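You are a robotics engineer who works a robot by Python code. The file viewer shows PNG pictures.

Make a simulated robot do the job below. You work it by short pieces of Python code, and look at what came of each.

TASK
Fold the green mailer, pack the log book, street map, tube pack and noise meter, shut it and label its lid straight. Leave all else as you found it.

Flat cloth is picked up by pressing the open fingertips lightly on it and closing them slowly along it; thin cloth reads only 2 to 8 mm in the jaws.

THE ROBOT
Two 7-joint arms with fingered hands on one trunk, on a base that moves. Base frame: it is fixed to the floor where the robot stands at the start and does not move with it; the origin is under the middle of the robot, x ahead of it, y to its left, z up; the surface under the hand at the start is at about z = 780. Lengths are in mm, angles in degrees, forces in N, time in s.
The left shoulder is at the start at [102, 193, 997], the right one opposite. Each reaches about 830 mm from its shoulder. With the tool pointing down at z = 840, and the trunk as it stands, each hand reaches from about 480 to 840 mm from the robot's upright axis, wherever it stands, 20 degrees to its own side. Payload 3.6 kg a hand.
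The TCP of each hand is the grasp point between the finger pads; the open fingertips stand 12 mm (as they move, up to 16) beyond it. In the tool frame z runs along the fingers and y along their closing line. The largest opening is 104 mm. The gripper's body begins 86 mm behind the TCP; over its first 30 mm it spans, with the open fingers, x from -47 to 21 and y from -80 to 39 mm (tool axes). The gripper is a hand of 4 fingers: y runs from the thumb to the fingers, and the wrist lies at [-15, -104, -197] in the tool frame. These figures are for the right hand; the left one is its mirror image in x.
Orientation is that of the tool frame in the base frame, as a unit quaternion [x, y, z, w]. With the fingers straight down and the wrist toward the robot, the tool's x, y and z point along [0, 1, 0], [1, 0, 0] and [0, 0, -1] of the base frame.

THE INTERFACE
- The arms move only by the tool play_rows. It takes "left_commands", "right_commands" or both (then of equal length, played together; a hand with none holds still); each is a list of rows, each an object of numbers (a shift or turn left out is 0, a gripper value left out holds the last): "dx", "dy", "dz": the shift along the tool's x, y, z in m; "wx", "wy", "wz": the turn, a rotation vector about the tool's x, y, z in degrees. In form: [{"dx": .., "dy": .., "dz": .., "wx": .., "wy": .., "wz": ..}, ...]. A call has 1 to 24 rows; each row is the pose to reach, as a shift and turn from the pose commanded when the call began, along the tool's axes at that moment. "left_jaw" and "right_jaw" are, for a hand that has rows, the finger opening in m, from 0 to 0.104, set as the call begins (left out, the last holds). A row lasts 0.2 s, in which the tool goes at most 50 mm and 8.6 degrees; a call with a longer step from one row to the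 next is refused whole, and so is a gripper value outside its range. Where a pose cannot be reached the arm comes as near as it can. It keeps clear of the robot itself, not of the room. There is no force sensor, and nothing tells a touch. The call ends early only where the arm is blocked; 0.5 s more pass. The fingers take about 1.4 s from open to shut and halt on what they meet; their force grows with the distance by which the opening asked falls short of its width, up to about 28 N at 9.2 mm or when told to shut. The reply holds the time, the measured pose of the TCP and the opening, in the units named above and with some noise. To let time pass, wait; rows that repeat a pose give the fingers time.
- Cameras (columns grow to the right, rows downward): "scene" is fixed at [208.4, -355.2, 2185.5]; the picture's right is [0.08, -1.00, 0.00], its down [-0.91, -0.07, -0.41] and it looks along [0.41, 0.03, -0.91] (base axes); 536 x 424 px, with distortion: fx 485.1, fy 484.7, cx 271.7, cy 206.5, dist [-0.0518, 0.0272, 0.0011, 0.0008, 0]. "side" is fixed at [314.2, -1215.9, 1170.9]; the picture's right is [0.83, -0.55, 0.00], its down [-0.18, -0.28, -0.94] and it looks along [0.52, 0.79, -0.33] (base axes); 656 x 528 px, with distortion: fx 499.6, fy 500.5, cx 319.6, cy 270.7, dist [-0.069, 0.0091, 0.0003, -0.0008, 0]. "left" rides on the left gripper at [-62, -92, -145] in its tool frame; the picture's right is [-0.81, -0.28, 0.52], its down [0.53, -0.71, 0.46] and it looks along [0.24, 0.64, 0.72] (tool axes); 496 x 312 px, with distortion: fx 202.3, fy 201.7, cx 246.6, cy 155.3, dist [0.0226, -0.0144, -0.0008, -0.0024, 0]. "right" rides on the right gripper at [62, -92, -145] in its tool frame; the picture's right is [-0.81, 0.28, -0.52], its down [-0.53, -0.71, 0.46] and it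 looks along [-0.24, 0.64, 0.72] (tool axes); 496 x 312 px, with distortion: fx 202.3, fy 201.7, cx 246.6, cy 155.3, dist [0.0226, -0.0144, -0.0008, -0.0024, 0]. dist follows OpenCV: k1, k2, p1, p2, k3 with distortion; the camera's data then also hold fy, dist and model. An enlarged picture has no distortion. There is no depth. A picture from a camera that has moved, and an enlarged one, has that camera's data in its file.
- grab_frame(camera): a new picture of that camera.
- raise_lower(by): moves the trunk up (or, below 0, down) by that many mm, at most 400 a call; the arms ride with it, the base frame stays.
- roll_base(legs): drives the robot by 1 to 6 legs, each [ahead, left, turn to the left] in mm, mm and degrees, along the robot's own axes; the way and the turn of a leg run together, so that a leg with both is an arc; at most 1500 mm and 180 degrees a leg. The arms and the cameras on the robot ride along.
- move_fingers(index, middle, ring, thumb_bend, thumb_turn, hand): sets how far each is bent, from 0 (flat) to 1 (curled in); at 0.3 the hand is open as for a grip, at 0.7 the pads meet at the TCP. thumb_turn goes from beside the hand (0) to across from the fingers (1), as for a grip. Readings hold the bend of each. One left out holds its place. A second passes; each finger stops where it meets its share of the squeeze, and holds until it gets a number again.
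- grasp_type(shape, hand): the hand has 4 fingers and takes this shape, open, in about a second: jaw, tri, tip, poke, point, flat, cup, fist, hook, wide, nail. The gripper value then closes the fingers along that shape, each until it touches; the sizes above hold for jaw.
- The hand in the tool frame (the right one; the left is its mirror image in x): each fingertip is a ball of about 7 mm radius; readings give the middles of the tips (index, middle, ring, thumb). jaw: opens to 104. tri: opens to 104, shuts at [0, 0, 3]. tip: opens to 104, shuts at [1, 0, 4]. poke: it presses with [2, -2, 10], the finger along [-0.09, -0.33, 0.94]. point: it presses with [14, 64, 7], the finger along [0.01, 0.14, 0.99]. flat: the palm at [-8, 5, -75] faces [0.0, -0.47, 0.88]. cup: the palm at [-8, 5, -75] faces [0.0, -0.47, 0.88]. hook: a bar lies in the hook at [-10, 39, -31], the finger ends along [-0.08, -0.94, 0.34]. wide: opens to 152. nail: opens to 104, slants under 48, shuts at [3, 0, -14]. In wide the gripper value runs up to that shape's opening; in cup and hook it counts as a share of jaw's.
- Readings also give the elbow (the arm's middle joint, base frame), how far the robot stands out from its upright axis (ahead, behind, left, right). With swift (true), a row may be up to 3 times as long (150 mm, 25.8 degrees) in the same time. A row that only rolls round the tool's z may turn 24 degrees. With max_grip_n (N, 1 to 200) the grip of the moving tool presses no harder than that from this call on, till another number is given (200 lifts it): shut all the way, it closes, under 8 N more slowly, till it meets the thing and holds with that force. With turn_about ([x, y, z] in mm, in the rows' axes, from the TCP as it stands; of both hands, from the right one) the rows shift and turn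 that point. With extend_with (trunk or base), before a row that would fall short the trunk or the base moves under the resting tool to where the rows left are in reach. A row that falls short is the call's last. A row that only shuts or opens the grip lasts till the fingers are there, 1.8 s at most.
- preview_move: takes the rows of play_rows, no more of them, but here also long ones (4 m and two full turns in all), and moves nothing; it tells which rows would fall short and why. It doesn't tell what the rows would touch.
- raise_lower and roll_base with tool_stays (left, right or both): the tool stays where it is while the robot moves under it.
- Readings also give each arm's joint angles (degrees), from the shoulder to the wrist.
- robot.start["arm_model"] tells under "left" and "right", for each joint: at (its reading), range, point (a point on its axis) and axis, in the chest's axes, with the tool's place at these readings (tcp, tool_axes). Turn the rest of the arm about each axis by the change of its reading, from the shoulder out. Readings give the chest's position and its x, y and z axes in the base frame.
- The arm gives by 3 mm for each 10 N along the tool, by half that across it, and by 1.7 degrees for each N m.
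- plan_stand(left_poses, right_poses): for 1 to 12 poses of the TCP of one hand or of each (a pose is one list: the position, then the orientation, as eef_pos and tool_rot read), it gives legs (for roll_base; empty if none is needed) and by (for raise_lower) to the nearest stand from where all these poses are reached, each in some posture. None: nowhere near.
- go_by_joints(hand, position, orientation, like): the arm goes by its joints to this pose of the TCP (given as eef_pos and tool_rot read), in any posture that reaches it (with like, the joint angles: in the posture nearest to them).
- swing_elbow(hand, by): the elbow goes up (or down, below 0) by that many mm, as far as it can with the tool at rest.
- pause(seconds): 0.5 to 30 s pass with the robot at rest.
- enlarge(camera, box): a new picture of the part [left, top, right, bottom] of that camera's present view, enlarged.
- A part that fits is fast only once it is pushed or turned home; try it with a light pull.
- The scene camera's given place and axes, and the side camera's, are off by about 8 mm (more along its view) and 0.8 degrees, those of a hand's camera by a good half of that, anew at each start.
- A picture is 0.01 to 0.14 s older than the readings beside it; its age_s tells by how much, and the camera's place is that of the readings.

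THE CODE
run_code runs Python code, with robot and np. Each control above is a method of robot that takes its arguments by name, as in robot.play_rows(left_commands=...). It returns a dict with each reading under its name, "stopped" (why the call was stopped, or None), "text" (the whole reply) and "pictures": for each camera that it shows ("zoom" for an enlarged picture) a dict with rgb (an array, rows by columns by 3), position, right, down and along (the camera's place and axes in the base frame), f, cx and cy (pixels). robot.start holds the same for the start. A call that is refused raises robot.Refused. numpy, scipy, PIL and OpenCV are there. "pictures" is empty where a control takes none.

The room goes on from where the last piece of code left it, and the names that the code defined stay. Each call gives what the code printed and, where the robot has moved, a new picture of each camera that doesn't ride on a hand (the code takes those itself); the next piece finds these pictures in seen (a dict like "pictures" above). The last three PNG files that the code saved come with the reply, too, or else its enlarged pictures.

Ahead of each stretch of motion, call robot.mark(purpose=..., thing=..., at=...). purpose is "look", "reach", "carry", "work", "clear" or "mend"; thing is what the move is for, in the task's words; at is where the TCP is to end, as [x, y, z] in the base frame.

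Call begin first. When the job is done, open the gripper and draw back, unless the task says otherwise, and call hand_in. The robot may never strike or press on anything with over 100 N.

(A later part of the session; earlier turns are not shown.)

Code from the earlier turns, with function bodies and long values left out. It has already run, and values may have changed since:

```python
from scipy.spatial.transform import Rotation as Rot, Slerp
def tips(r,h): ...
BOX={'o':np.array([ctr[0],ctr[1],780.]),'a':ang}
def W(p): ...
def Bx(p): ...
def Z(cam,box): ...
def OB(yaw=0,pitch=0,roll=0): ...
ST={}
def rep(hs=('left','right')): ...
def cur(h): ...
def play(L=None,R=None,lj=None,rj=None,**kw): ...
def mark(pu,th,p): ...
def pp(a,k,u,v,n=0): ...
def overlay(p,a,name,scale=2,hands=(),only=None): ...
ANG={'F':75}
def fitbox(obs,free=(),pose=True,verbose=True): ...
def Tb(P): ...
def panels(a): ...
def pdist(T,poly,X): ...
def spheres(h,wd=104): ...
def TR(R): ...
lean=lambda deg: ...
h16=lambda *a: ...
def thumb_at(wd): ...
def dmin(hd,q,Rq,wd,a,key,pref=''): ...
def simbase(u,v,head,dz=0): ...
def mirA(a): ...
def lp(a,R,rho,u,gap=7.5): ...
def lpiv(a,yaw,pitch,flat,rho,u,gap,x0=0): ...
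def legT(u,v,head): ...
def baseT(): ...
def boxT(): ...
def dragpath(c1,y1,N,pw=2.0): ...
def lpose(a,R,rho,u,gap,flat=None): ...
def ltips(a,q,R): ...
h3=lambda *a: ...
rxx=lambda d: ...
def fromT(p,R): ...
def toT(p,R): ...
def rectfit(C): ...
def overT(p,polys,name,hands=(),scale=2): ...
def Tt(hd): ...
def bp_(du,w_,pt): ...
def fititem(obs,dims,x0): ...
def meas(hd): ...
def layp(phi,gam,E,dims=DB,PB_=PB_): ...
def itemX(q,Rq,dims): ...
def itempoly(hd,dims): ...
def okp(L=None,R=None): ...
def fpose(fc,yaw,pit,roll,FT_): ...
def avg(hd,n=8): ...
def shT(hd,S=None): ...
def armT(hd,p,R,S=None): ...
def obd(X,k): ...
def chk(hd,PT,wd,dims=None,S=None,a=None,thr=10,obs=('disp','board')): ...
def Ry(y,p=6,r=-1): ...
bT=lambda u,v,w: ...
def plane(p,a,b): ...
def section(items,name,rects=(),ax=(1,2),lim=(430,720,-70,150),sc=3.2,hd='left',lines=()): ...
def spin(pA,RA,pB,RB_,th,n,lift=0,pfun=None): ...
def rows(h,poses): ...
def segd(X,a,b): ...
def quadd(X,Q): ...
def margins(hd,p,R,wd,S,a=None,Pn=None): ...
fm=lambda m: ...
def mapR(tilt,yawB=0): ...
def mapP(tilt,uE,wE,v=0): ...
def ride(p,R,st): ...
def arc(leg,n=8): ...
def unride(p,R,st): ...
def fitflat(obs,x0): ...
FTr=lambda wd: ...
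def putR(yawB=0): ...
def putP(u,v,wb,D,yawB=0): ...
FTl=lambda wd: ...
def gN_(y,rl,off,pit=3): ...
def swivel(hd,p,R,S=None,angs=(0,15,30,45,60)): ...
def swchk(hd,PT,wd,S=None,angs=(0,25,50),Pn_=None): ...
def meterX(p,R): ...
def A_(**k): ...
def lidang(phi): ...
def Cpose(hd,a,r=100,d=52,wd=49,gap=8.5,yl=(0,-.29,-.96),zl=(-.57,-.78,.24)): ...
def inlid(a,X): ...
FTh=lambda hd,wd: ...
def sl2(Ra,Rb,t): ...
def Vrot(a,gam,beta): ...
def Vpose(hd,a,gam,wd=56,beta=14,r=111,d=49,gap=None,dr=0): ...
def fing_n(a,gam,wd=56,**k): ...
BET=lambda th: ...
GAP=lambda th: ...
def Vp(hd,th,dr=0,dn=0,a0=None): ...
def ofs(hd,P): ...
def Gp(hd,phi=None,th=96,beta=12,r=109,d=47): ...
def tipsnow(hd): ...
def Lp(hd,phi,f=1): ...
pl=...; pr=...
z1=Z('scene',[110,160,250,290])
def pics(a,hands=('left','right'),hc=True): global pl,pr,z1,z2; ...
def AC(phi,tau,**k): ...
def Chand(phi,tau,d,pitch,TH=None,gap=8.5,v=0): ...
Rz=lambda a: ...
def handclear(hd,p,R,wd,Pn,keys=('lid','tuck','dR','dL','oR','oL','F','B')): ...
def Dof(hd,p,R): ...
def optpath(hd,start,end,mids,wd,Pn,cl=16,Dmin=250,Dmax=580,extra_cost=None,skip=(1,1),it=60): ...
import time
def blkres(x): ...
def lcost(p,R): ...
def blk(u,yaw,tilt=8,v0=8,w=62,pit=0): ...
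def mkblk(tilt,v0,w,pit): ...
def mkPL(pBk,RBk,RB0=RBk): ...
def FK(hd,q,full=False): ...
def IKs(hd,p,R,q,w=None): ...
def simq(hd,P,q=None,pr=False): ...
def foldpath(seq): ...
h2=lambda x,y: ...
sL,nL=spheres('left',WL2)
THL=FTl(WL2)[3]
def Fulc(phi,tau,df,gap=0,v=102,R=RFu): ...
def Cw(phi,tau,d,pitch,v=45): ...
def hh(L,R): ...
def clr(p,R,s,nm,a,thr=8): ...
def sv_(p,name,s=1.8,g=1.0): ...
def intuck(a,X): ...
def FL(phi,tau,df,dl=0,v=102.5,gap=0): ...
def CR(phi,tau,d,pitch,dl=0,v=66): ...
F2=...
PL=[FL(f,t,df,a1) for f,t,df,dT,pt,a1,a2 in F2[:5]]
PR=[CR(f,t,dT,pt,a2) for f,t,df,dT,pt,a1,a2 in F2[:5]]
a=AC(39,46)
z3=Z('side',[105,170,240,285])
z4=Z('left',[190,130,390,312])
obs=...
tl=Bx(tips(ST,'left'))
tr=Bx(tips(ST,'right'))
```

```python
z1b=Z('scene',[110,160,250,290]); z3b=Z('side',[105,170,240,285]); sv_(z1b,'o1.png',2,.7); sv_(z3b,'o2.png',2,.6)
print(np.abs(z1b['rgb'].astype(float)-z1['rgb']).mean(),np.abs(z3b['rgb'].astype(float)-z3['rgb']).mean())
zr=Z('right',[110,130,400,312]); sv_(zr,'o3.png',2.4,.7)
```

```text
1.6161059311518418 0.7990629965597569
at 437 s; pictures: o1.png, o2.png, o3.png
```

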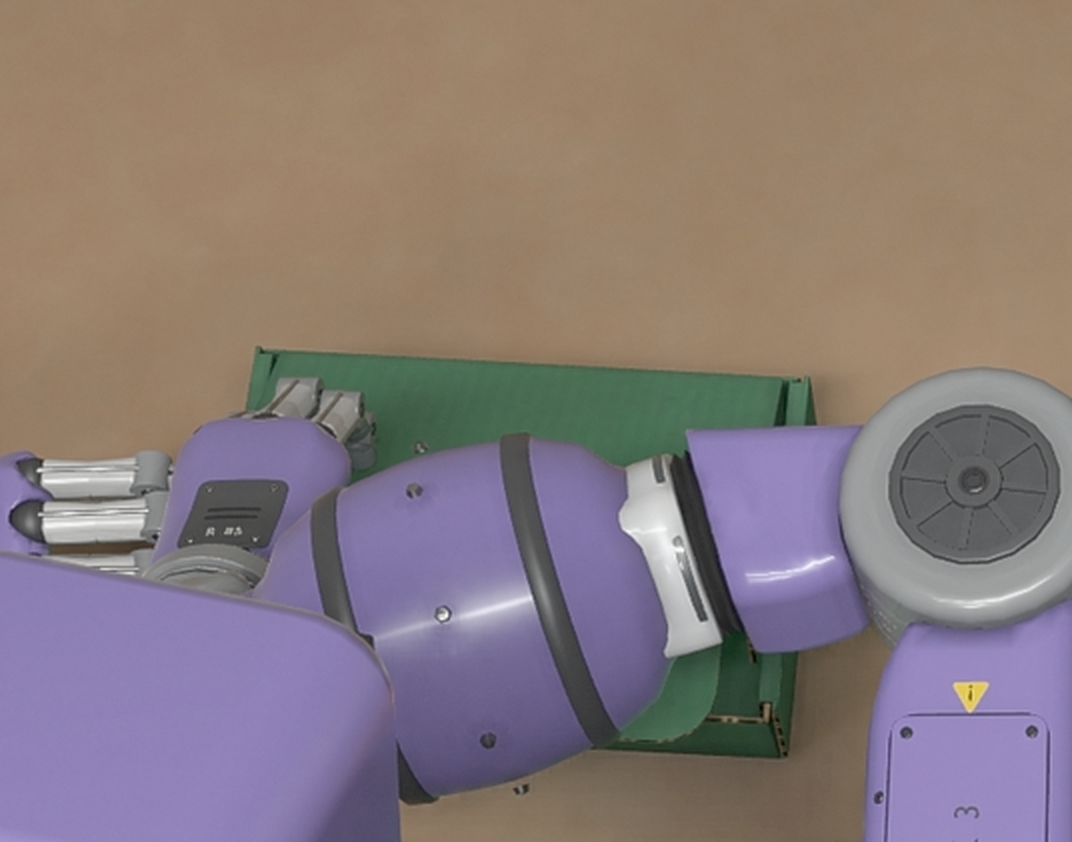

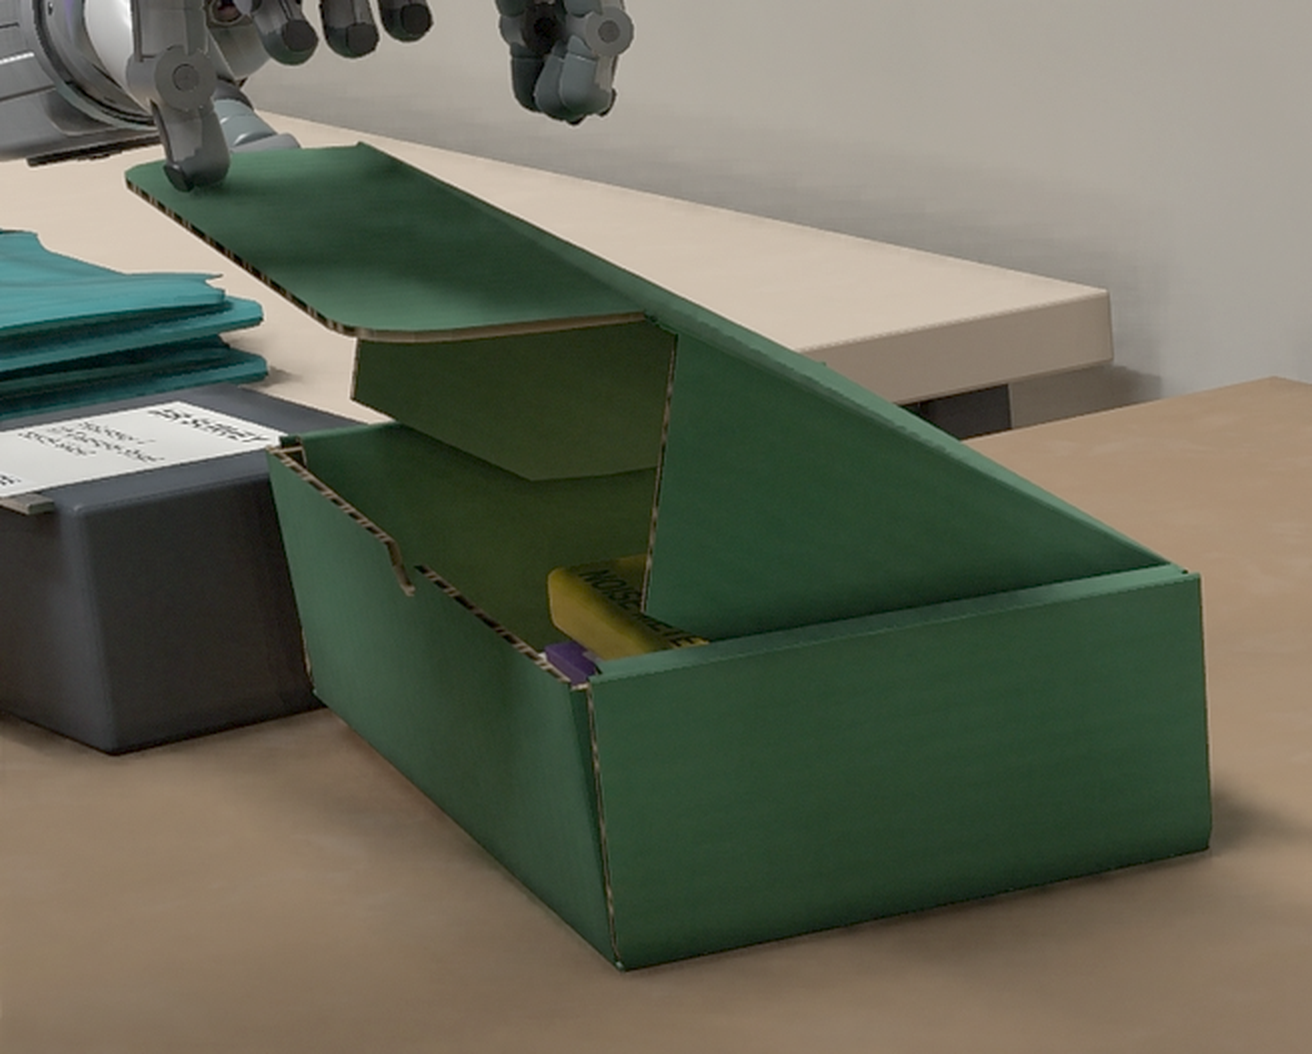

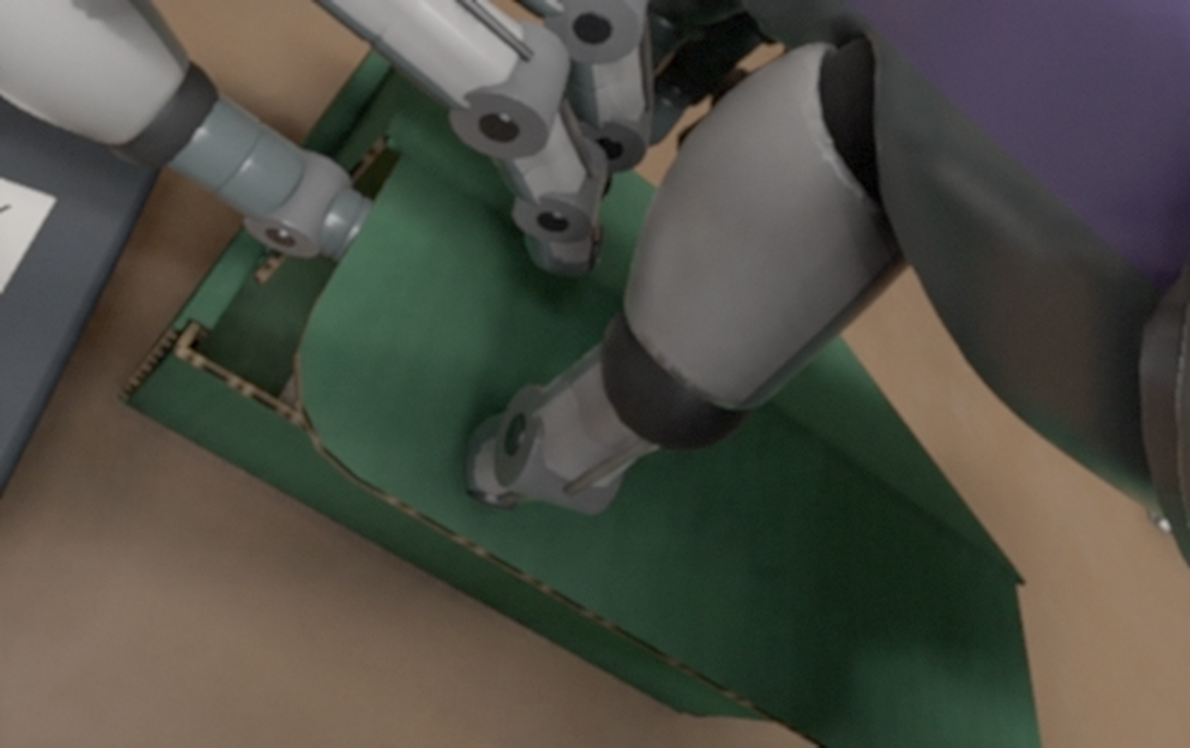

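```python
h24=lambda x,y:np.array([x,y])/2.4-.5
obs=obs[:10]+[(z1b,h2(257,347),'oL',80.5,201.5,-1.5),(z1b,h2(809,378),'oR',80.5,-201.5,-1.5),(z1b,h2(787,756),'oR',-80.5,-126.5,-1.5),(z1b,h2(668,740),'tuck',378,-93,-1.5),(z3,h2(353,399),'dL',281,180,0),
(zr,h24(1026,582),'lid',309,-115,-1.5),(zr,h24(122,399),'F',-79,123.3,-1.5),(zr,h24(182,352),'F',-155,123.3,-1.5)]
fitbox(obs,free=('lid','tuck','rx','ry','dz')); print('phi',180-ANG['B']-ANG['lid'],'tau',ANG['tuck'])
tl=Bx(tips(ST,'left')); tr=Bx(tips(ST,'right')); print(tl[3],tr[3],intuck(ANG,np.array([tl[3],tr[3]])).round(1))
overlay(z3,ANG,'o1.png',scale=2,hands=('left','right'),only=('lid','tuck','F','oR','dR','dL')); overlay(zr,ANG,'o2.png',scale=2.4,hands=('left','right'),only=('lid','tuck','F','dR','dL'))
```

```text
box in table frame [140.7 220.5   0. ] yaw -12.94 {'F': 85.9, 'tilt': 0.0, 'B': 88.4, 'lid': 59.8, 'oL': 90.0, 'eBL': 90.0, 'rx': 2.3, 'ry': -1.0, 'dz': 7.1, 'eBR': 90.0, 'oR': 90.0, 'eFR': 92.0, 'eFL': 90.0, 'iR': 180.0, 'sR': 90.0, 'iL': 180.0, 'sL': 90.0, 'dR': 89.0, 'dL': 89.0, 'tuck': 29.4} res mm [-0.5  0.5  1.3 -1.6 -0.3 -0.6 -0.6  0.3 -1.7 -2.1  0.9  0.5  0.5  0.6  1.8  0.2 -0.8 -0.9  0.   0.7 -0.5 -0.6  1.4 -0.6  2.1  2.2  0.4  0.7  0.9 -0.2 -1.
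 -1.4  0.9  1.4 -3.2 -0.6]
phi 31.78020618941433 tau 29.374191983175287
[-74.8  94.3 162. ] [-111.5   59.5  177.8] [[ 21.7 100.3   7.2]
 [ 58.8  66.2  -9.1]]
at 437 s; pictures: o1.png, o2.png
```

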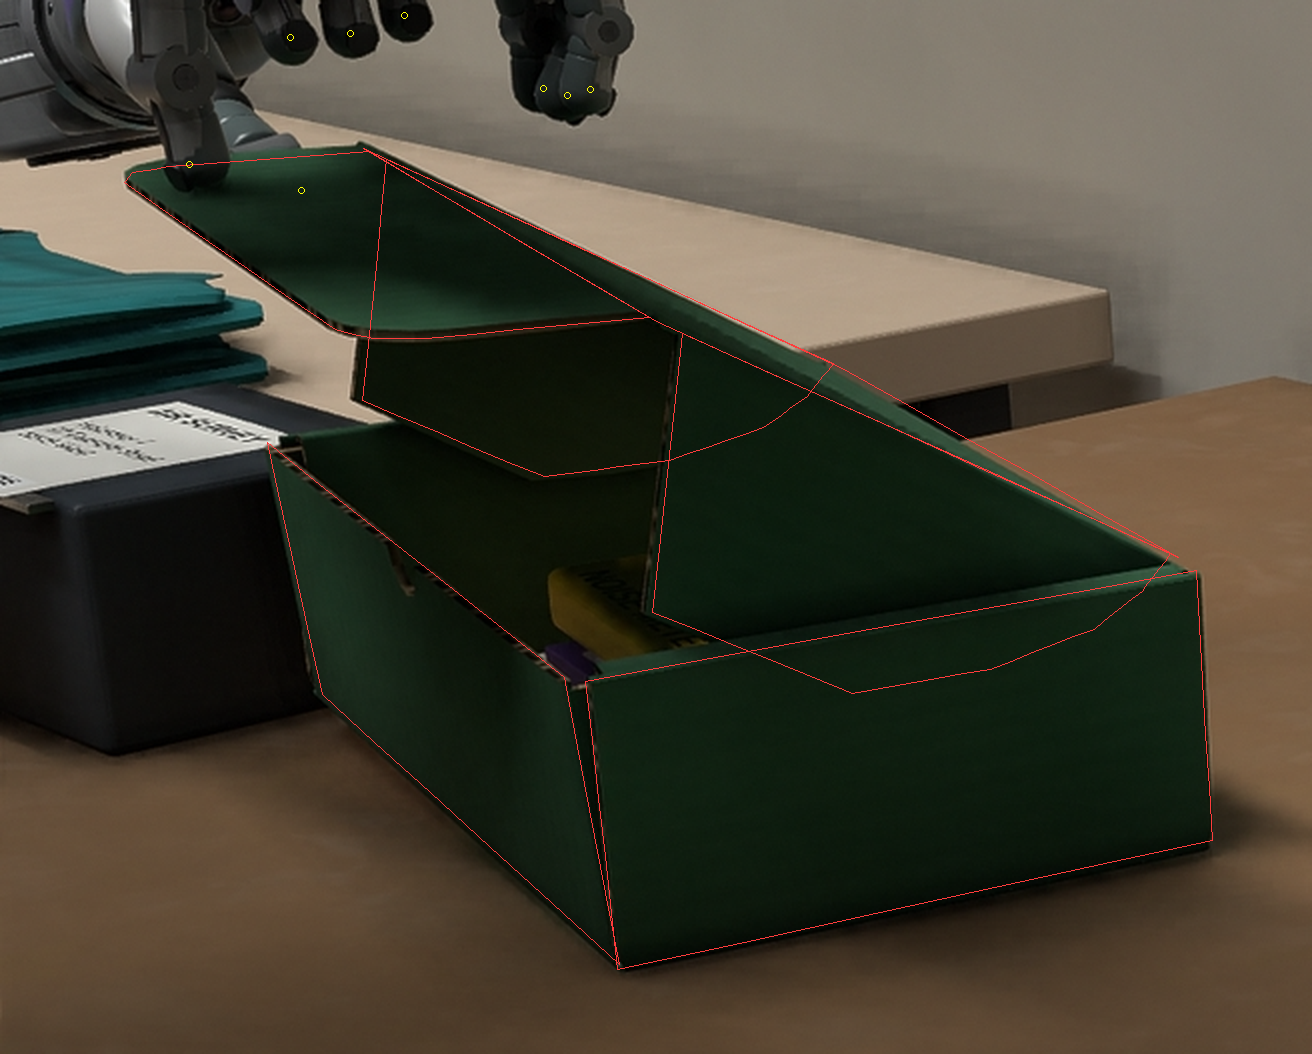

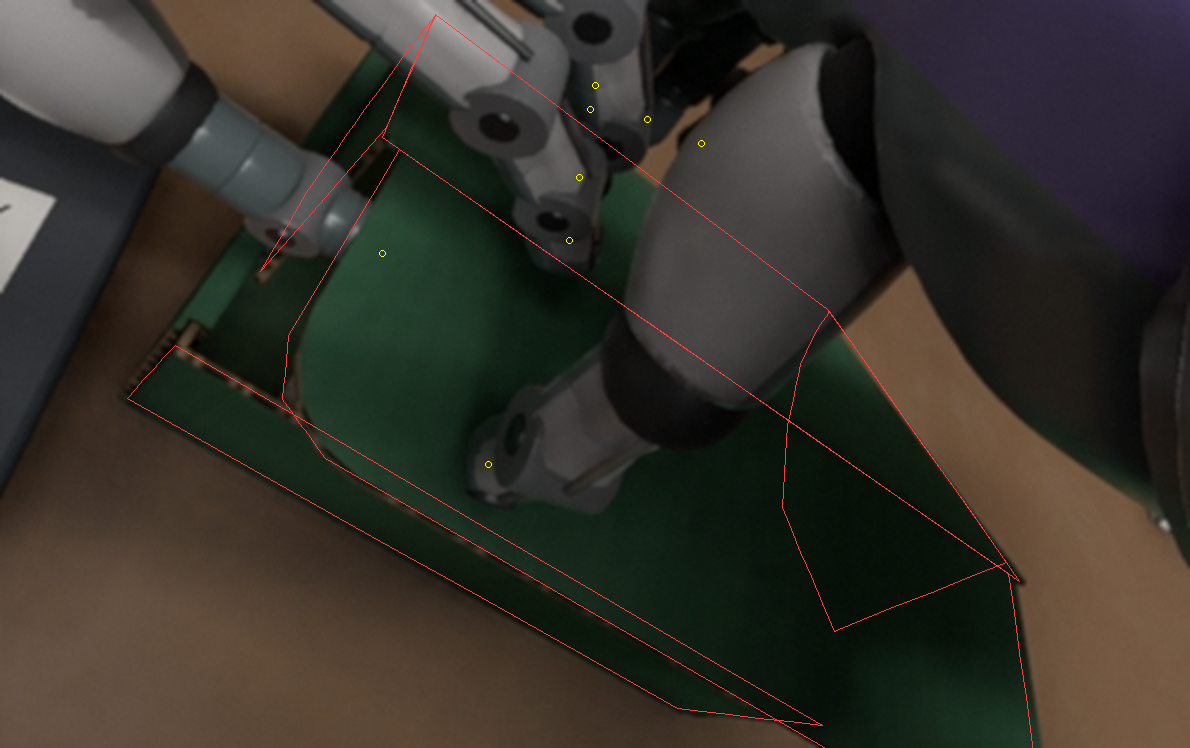

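```python
Atilt=dict(ANG); ANG.update(rx=0,ry=0,dz=0)
def sph(hd,wd,thumb=None):
    s,nm=spheres(hd,wd); f=wd/104; s=s.copy()
    for i,n in enumerate(nm):
        if n[:2] in('th','ix','md','rg'):
            k=int(n[2]); t=(i%4)/4; b=np.array([4,3,1,0])*4*f*(1-f); s[i,2]-=b[k]*(1-t)+b[k+1]*t
    if thumb is not None:
        J=np.array(thumb,float); s[:12]=[J[i]*(1-t)+J[i+1]*t for i in range(3) for t in(0,.25,.5,.75)]
    return s,nm
WD=100; THR=np.array([0.3,-WD/2-7.6,2.5])
sR,nR=sph('right',WD,[(0,THR[1],2.5,7.3),(0,THR[1]+1,-17,9.5),(0,THR[1]+4,-46,11),(0,-45,-78,16)])
def Rright(pitch,roll,yaw=0): return Rz(yaw)*Rot.from_euler('x',roll,degrees=True)*OB(0,pitch)
def Rleft(pitch,roll,yaw=0): return Rz(yaw)*Rot.from_euler('y',roll,degrees=True)*OB(-90,pitch)
def CW(phi,tau,d,R,v,dl=0,gap=9.2):
    return pp(AC(phi,tau),'tuck',309+d,v,-gap+dl)-R.apply(THR),R
def FW(phi,tau,df,R,v=101.5,dl=0,gap=8.8): return pp(AC(phi,tau),'tuck',309+df,v,gap-dl)-R.apply(THL),R
def hhd(L,R):
    X=L[0]+L[1].apply(sL[:,:3]); Y=R[0]+R[1].apply(sR[:,:3]); return (np.linalg.norm(X[:,None]-Y[None],axis=2)-sL[:,3,None]-sR[None,:,3]).min()
print(Rright(0,20).apply([0,0,-100]),Rleft(70,20).apply([0,100,0]))
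STS=[(38,10,21,62),(37,35,23.5,60),(36,55,26,58),(35,72,29,56.5)]
res=[]
for wl in(26,32):
  sL,nL=sph('left',wl); THL=FTl(wl)[3]
  for pl0 in(64,72):
    for rl in(0,12,24):
      for rr in(0,12,24):
        for pR in(0,8):
          RL_=Rleft(pl0,rl); RR_=Rright(pR,rr)
          m=min(hhd(FW(f,t,df,RL_,dl=5),CW(f,t,dT,RR_,86,dl=3)) for f,t,df,dT in STS)
          L=FW(*STS[-1][:3],RL_); X=L[0]+L[1].apply(sL[12:,:3]); P_=panels(AC(*STS[-1][:2])); mb=min((pdist(*P_[k],X)-sL[12:,3]).min() for k in('lid','tuck','dL'))
          res.append((round(m),round(mb),wl,pl0,rl,rr,pR))
res.sort(key=lambda r:-min(r[0],r[1]+4)); print(res[:25])
```

```text
[  0.  -34.2  94. ] [ 32.1 -34.2  88.3]
[(15, 8, 32, 72, 12, 24, 0), (19, 8, 32, 72, 12, 24, 8), (12, 7, 26, 72, 0, 24, 8), (11, 12, 32, 72, 0, 24, 8), (11, 8, 32, 72, 12, 12, 8), (10, 7, 26, 72, 0, 12, 8), (10, 7, 26, 72, 0, 24, 0), (10, 10, 32, 64, 0, 24, 8), (13, 6, 32, 72, 24, 24, 0), (14, 6, 32, 72, 24, 24, 8), (11, 5, 26, 64, 0, 24, 8), (11, 5, 32, 64, 12, 24, 0), (14, 5, 32, 64, 12, 24, 8), (9, 12, 32, 72, 0, 24, 0), (8, 5, 26, 64, 0, 12, 8), (8, 4, 32, 64, 24, 24, 0), (10, 4, 32, 64, 24, 24, 8), (8, 8, 32, 72, 12, 12, 0), (8, 6, 32, 72, 24, 12, 8), (7, 12, 32, 72, 0, 12, 8), (7, 6, 32, 72, 24, 12, 0), (6, 5, 26, 64, 0, 24, 0), (6, 2, 26, 72, 12, 0, 0), (6, 2, 26, 72, 12, 0, 8), (9, 2, 26, 72, 12, 12, 0)]
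at 437 s; pictures: none, as the robot has not moved
```

```python
WL2=32; sL,nL=sph('left',WL2); THL=FTl(WL2)[3]
RLf=Rleft(72,10); RRf=Rright(5,24)
THR100=THR.copy(); THR80=np.array([0.3,-48.,3.0]); THR=THR80
sR100=sR.copy(); sR,nR=sph('right',80,[(0,-48,3,7.3),(0,-50,-16.5,9.5),(0,-50,-46,11),(0,-43,-78,16)])
pl_,Rl_=cur('left'); pr_,Rr_=cur('right')
oL_=np.array([0,.5,0]); oR_=np.array([1.1,.3,1.2])
U=[(35.5,22,21.5,98,4.5,58,67,2,.15),(36.5,14,21,100,2,57,71,0,.35),(38,10,21,101.5,.5,56,77,-2.5,.6),(39,10,21,101.5,.5,54.5,83,-2.5,.82),(39.5,10,21,101.5,.5,53.5,86,-2,1)]
PL=[];PR=[]
for f,t,df,vl,dl,dT,vr,dr,s_ in U:
    p,R=FW(f,t,df,sl2(Rl_,RLf,s_),vl,dl); PL.append((p+oL_,R)); p,R=CW(f,t,dT,sl2(Rr_,RRf,s_),vr,dr,gap=10.2); PR.append((p+oR_,R))
print((pl_+Rl_.apply(THL)).round(1),[(p+R.apply(THL)).round(1).tolist() for p,R in PL]); print((pr_+Rr_.apply(THR)).round(1),[(p+R.apply(THR)).round(1).tolist() for p,R in PR])
print([hh(a,b) for a,b in zip(PL,PR)],hh((pl_,Rl_),(pr_,Rr_)))
THR=THR100; sv80=sR; sR=sR100
ext=[(FW(f,t,df,RLf,dl=5),CW(f,t,dT,Rright(pt,24),86,dl=3)) for f,t,df,dT,pt in[(38,35,23.5,60,5),(36,72,29,56.5,0)]]
print([round((obd(Tb(W(e[0][0]+RLf.apply(sL[:,:3]))),'disp')-sL[:,3]).min()) for e in ext],[hh(*e) for e in ext])
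fin=[CW(34,104,52,Rright(1,24),86),CW(21,104,52,Rright(14,24),86)]
g=okp(PL+[e[0] for e in ext]+[(ext[-1][0][0]+[0,60,0],RLf)],PR+[e[1] for e in ext]+fin)
if g:
    mark('mend','tuck of the green mailer lid',PR[-1][0])
    r=play(L=PL,R=PR); time.sleep(.6); rep(); print(ST['left_fingertips'],ST['right_fingertips'])
    a=AC(39.5,10); pics(a); z3=Z('side',[105,160,240,285]); overlay(z3,a,'o2.png',scale=2,hands=('left','right'),only=('lid','tuck','F','oR','dR','dL'))
```

```text
[-76.   96.6 168.1] [[-66.6, 98.5, 167.7], [-65.2, 100.5, 170.8], [-63.1, 102.0, 174.8], [-61.4, 102.0, 177.3], [-60.5, 102.0, 178.6]]
[-108.5   58.1  175.2] [[-98.1, 67.3, 189.6], [-90.8, 71.3, 201.5], [-83.1, 77.3, 211.0], [-79.4, 83.3, 213.1], [-77.6, 86.3, 213.6]]
['rg1/ix1:15', 'ix0/th0:13', 'ix0/th0:7', 'ix0/th0:5', 'ix0/th0:5'] rg1/ix2:10
[32, 12] ['rg0/ix1:21', 'ix0/th2:14']
['every row is in reach']
left tcp [-54.6  97.1 202.9] err [ 1.7 -0.4  1.4] rot err [-0.  -0.1 -0.3] w 29.2 jaw q [ 52.  32. -17.  78. 144. -83. -76.] el [-336.  313.  157.]
   tips [[-56.8, 86.0, 224.7], [-40.8, 86.3, 221.4], [-24.4, 89.1, 221.1], [-58.6, 100.1, 183.7]]
right tcp [-29.4  83.1 217.9] err [ 0.6  0.  -2.1] rot err [0.1 0.2 0.3] w 79.9 wide q [111.  20. -85. 118.  40. -85. 112.] el [-113. -294.  360.]
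   tips [[17.8, 88.7, 220.2], [17.6, 72.9, 213.5], [17.8, 56.7, 210.2], [-76.1, 87.8, 212.5]]
t 438.6 base [180.6, -91.5, 7.3] chest [-457.   -51.8  400.1]
[[-5.9, 23.5, 4.1], [10.4, 22.9, 3.9], [26.6, 24.4, 0.4], [-0.7, -19.6, 3.3]] [[5.9, 47.1, 4.0], [-11.3, 46.9, 3.7], [-27.4, 47.3, 0.1], [2.2, -47.1, 3.0]]
at 439 s; pictures: scene, side, o1.png, o3.png, o2.png
```

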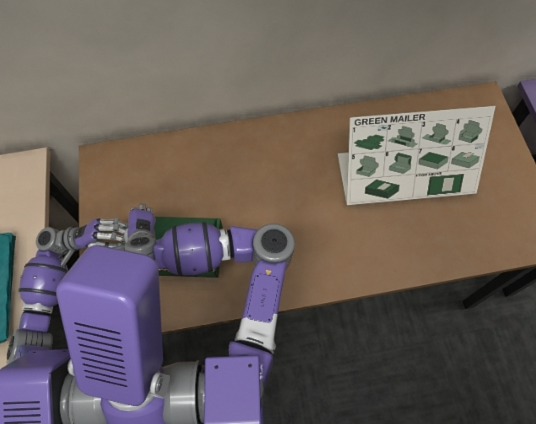

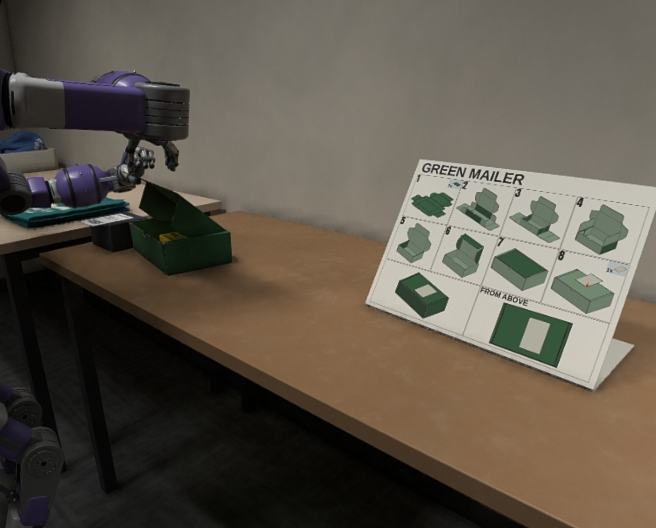

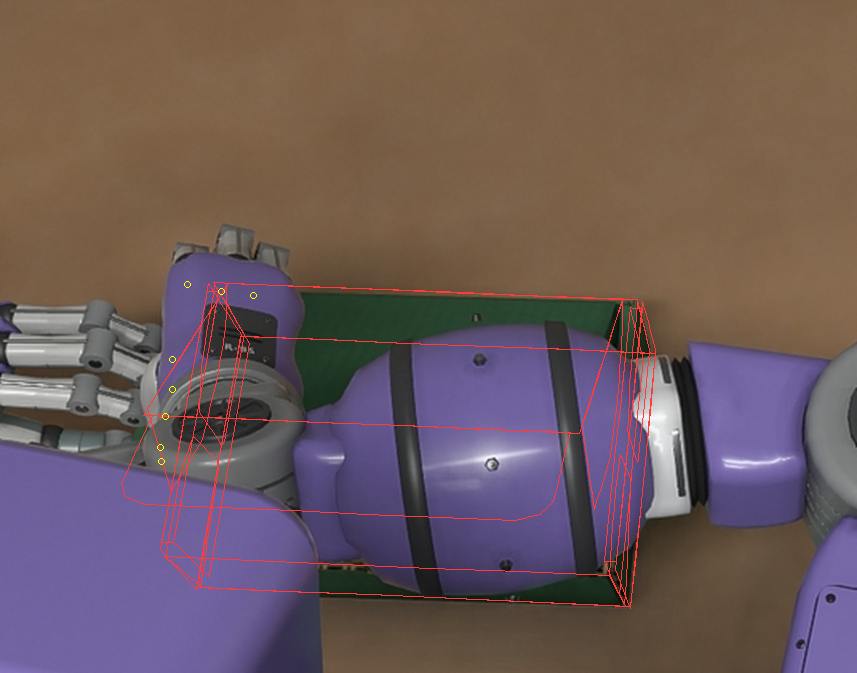

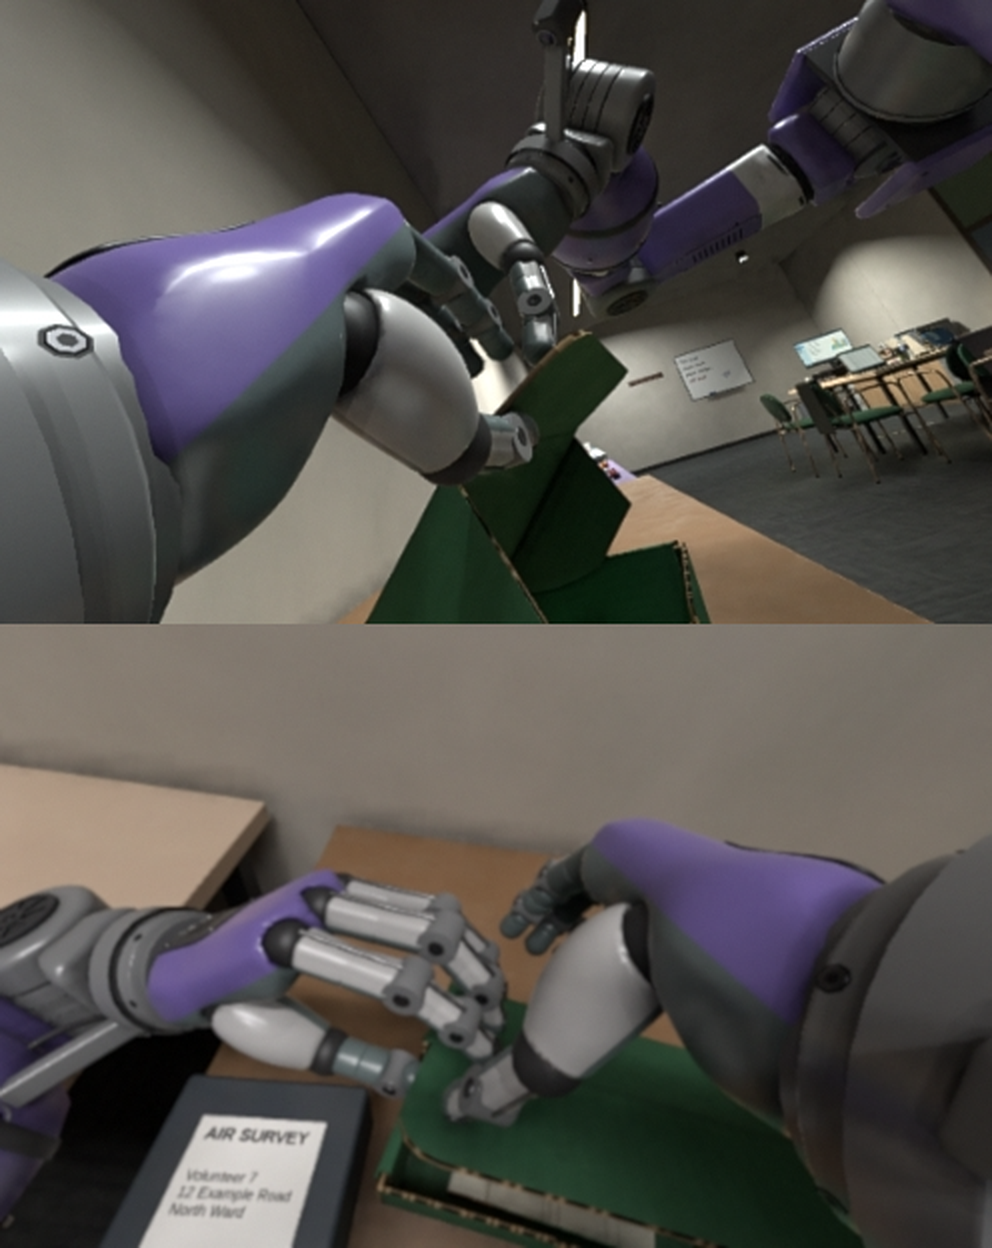

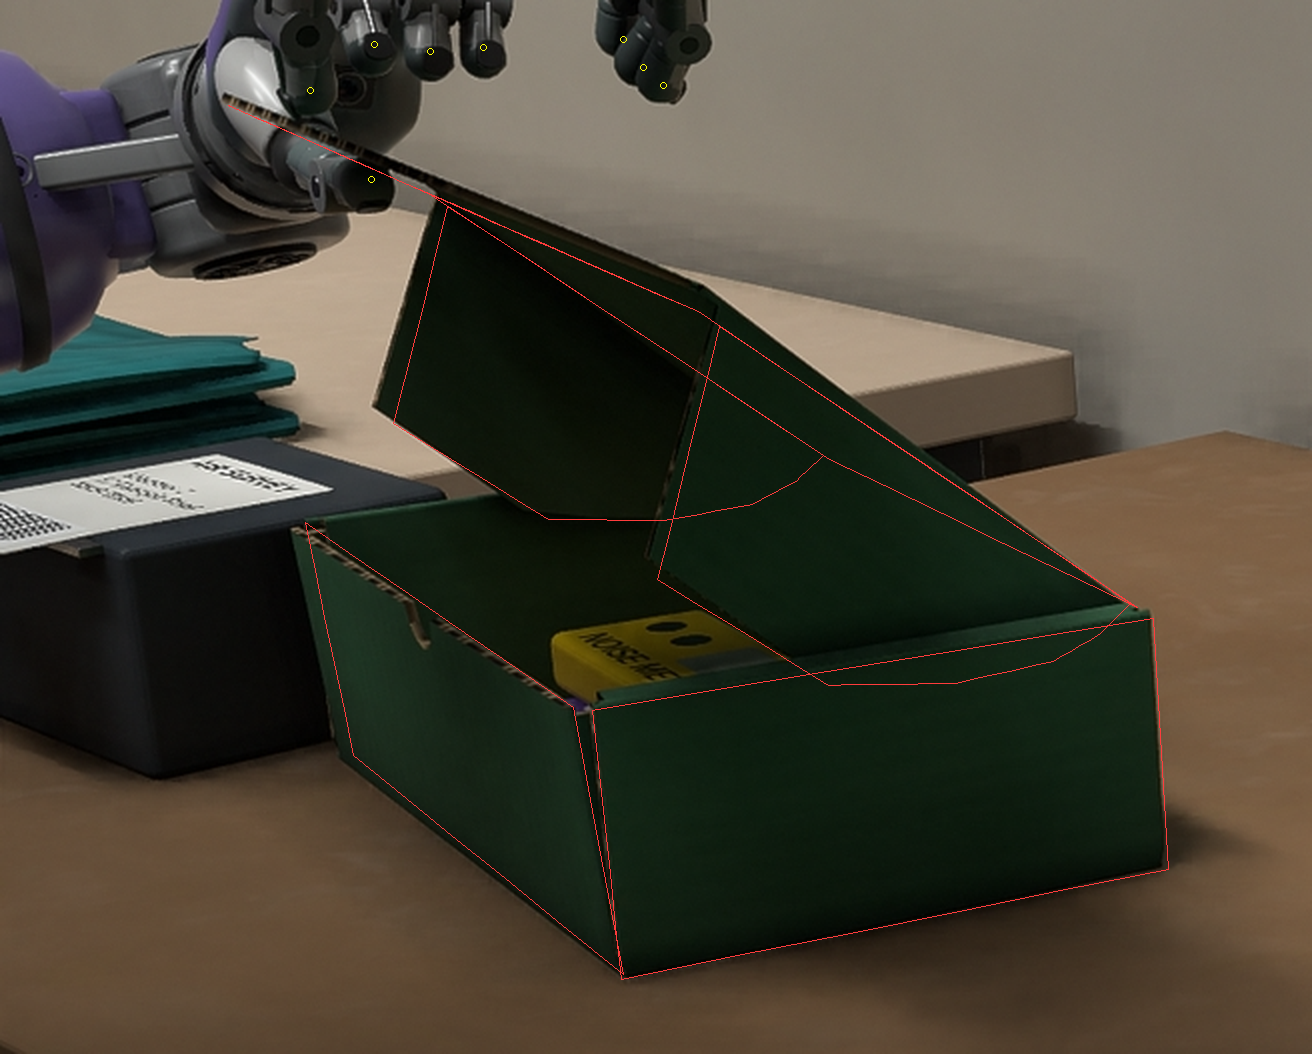

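```python
ANG.update(lid=lidang(41),tuck=15)
obs=[(z3,h2(623,979),'oR',-80.5,-126.5,-1.5),(z3,h2(1165,869),'oR',80.5,-126.5,-1.5),(z3,h2(1152,612),'oR',80.5,-201.5,-1.5),(z3,h2(592,708),'oR',-80.5,-201.5,-1.5),
(z3,h2(292,531),'F',-155,123.3,-1.5),(z3,h2(340,760),'F',-79,123.3,-1.5),(z3,h2(708,289),'lid',309,-115,0),(z3,h2(224,97),'tuck',378,93,0),(z3,h2(373,404),'dL',281,180,0),(z3,h2(436,198),'dL',303,118,0),(z3,h2(646,556),'dR',281,-180,0),
(z1,h16(640,301),'oR',80.5,-201.5,-1.5),(z1,h16(630,606),'oR',-80.5,-126.5,-1.5),(pr,h2(378,1200-624),'F',-79,123.3,-1.5),(pr,h2(385,1178-624),'F',-155,123.3,-1.5)]
fitbox(obs,free=('lid','tuck')); print('phi',180-ANG['B']-ANG['lid'],'tau',ANG['tuck'])
tl=Bx(tips(ST,'left')); tr=Bx(tips(ST,'right')); print(tl[3],tr[3],intuck(ANG,np.array([tl[3],tr[3]])).round(1))
print(intuck(ANG,np.array([Bx(tipsnow('left'))[3],Bx(tipsnow('right'))[3]])).round(1))
overlay(z3,ANG,'o1.png',scale=2,hands=('left','right'),only=('lid','tuck','F','oR','dR','dL')); z4=Z('left',[190,130,390,312]); overlay(z4,ANG,'o2.png',scale=2.4,hands=('left','right'),only=('lid','tuck','F','dR','dL')); overlay(z1,ANG,'o3.png',scale=2,only=('lid','tuck','F','oR'))
```

```text
box in table frame [141.5 223.9   0. ] yaw -12.73 {'F': 85.9, 'tilt': 0.0, 'B': 88.4, 'lid': 50.3, 'oL': 90.0, 'eBL': 90.0, 'rx': 0.0, 'ry': 0.0, 'dz': 0.0, 'eBR': 90.0, 'oR': 90.0, 'eFR': 92.0, 'eFL': 90.0, 'iR': 180.0, 'sR': 90.0, 'iL': 180.0, 'sL': 90.0, 'dR': 89.0, 'dL': 89.0, 'tuck': 13.9} res mm [-0.4 -0.5  0.5 -0.7 -0.1  1.2  0.1  0.2  1.4 -2.9  1.6 -1.8 -0.7  1.7  2.2  0.8  4.1  0.3  2.3  0.3  1.4  0.3 -0.6 -0.4 -1.2  1.1  4.1  2.  -8.   5.9]
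phi 41.23953226831377 tau 13.904459766495915
[-58.3  96.8 183.7] [-75.9  84.7 212.5] [[ 22.7  96.8   6.5]
 [ 51.6  84.7 -11. ]]
[[ 23.3  97.7   8.7]
 [ 53.6  84.4 -11.7]]
at 439 s; pictures: scene, side, o1.png, o2.png, o3.png
```

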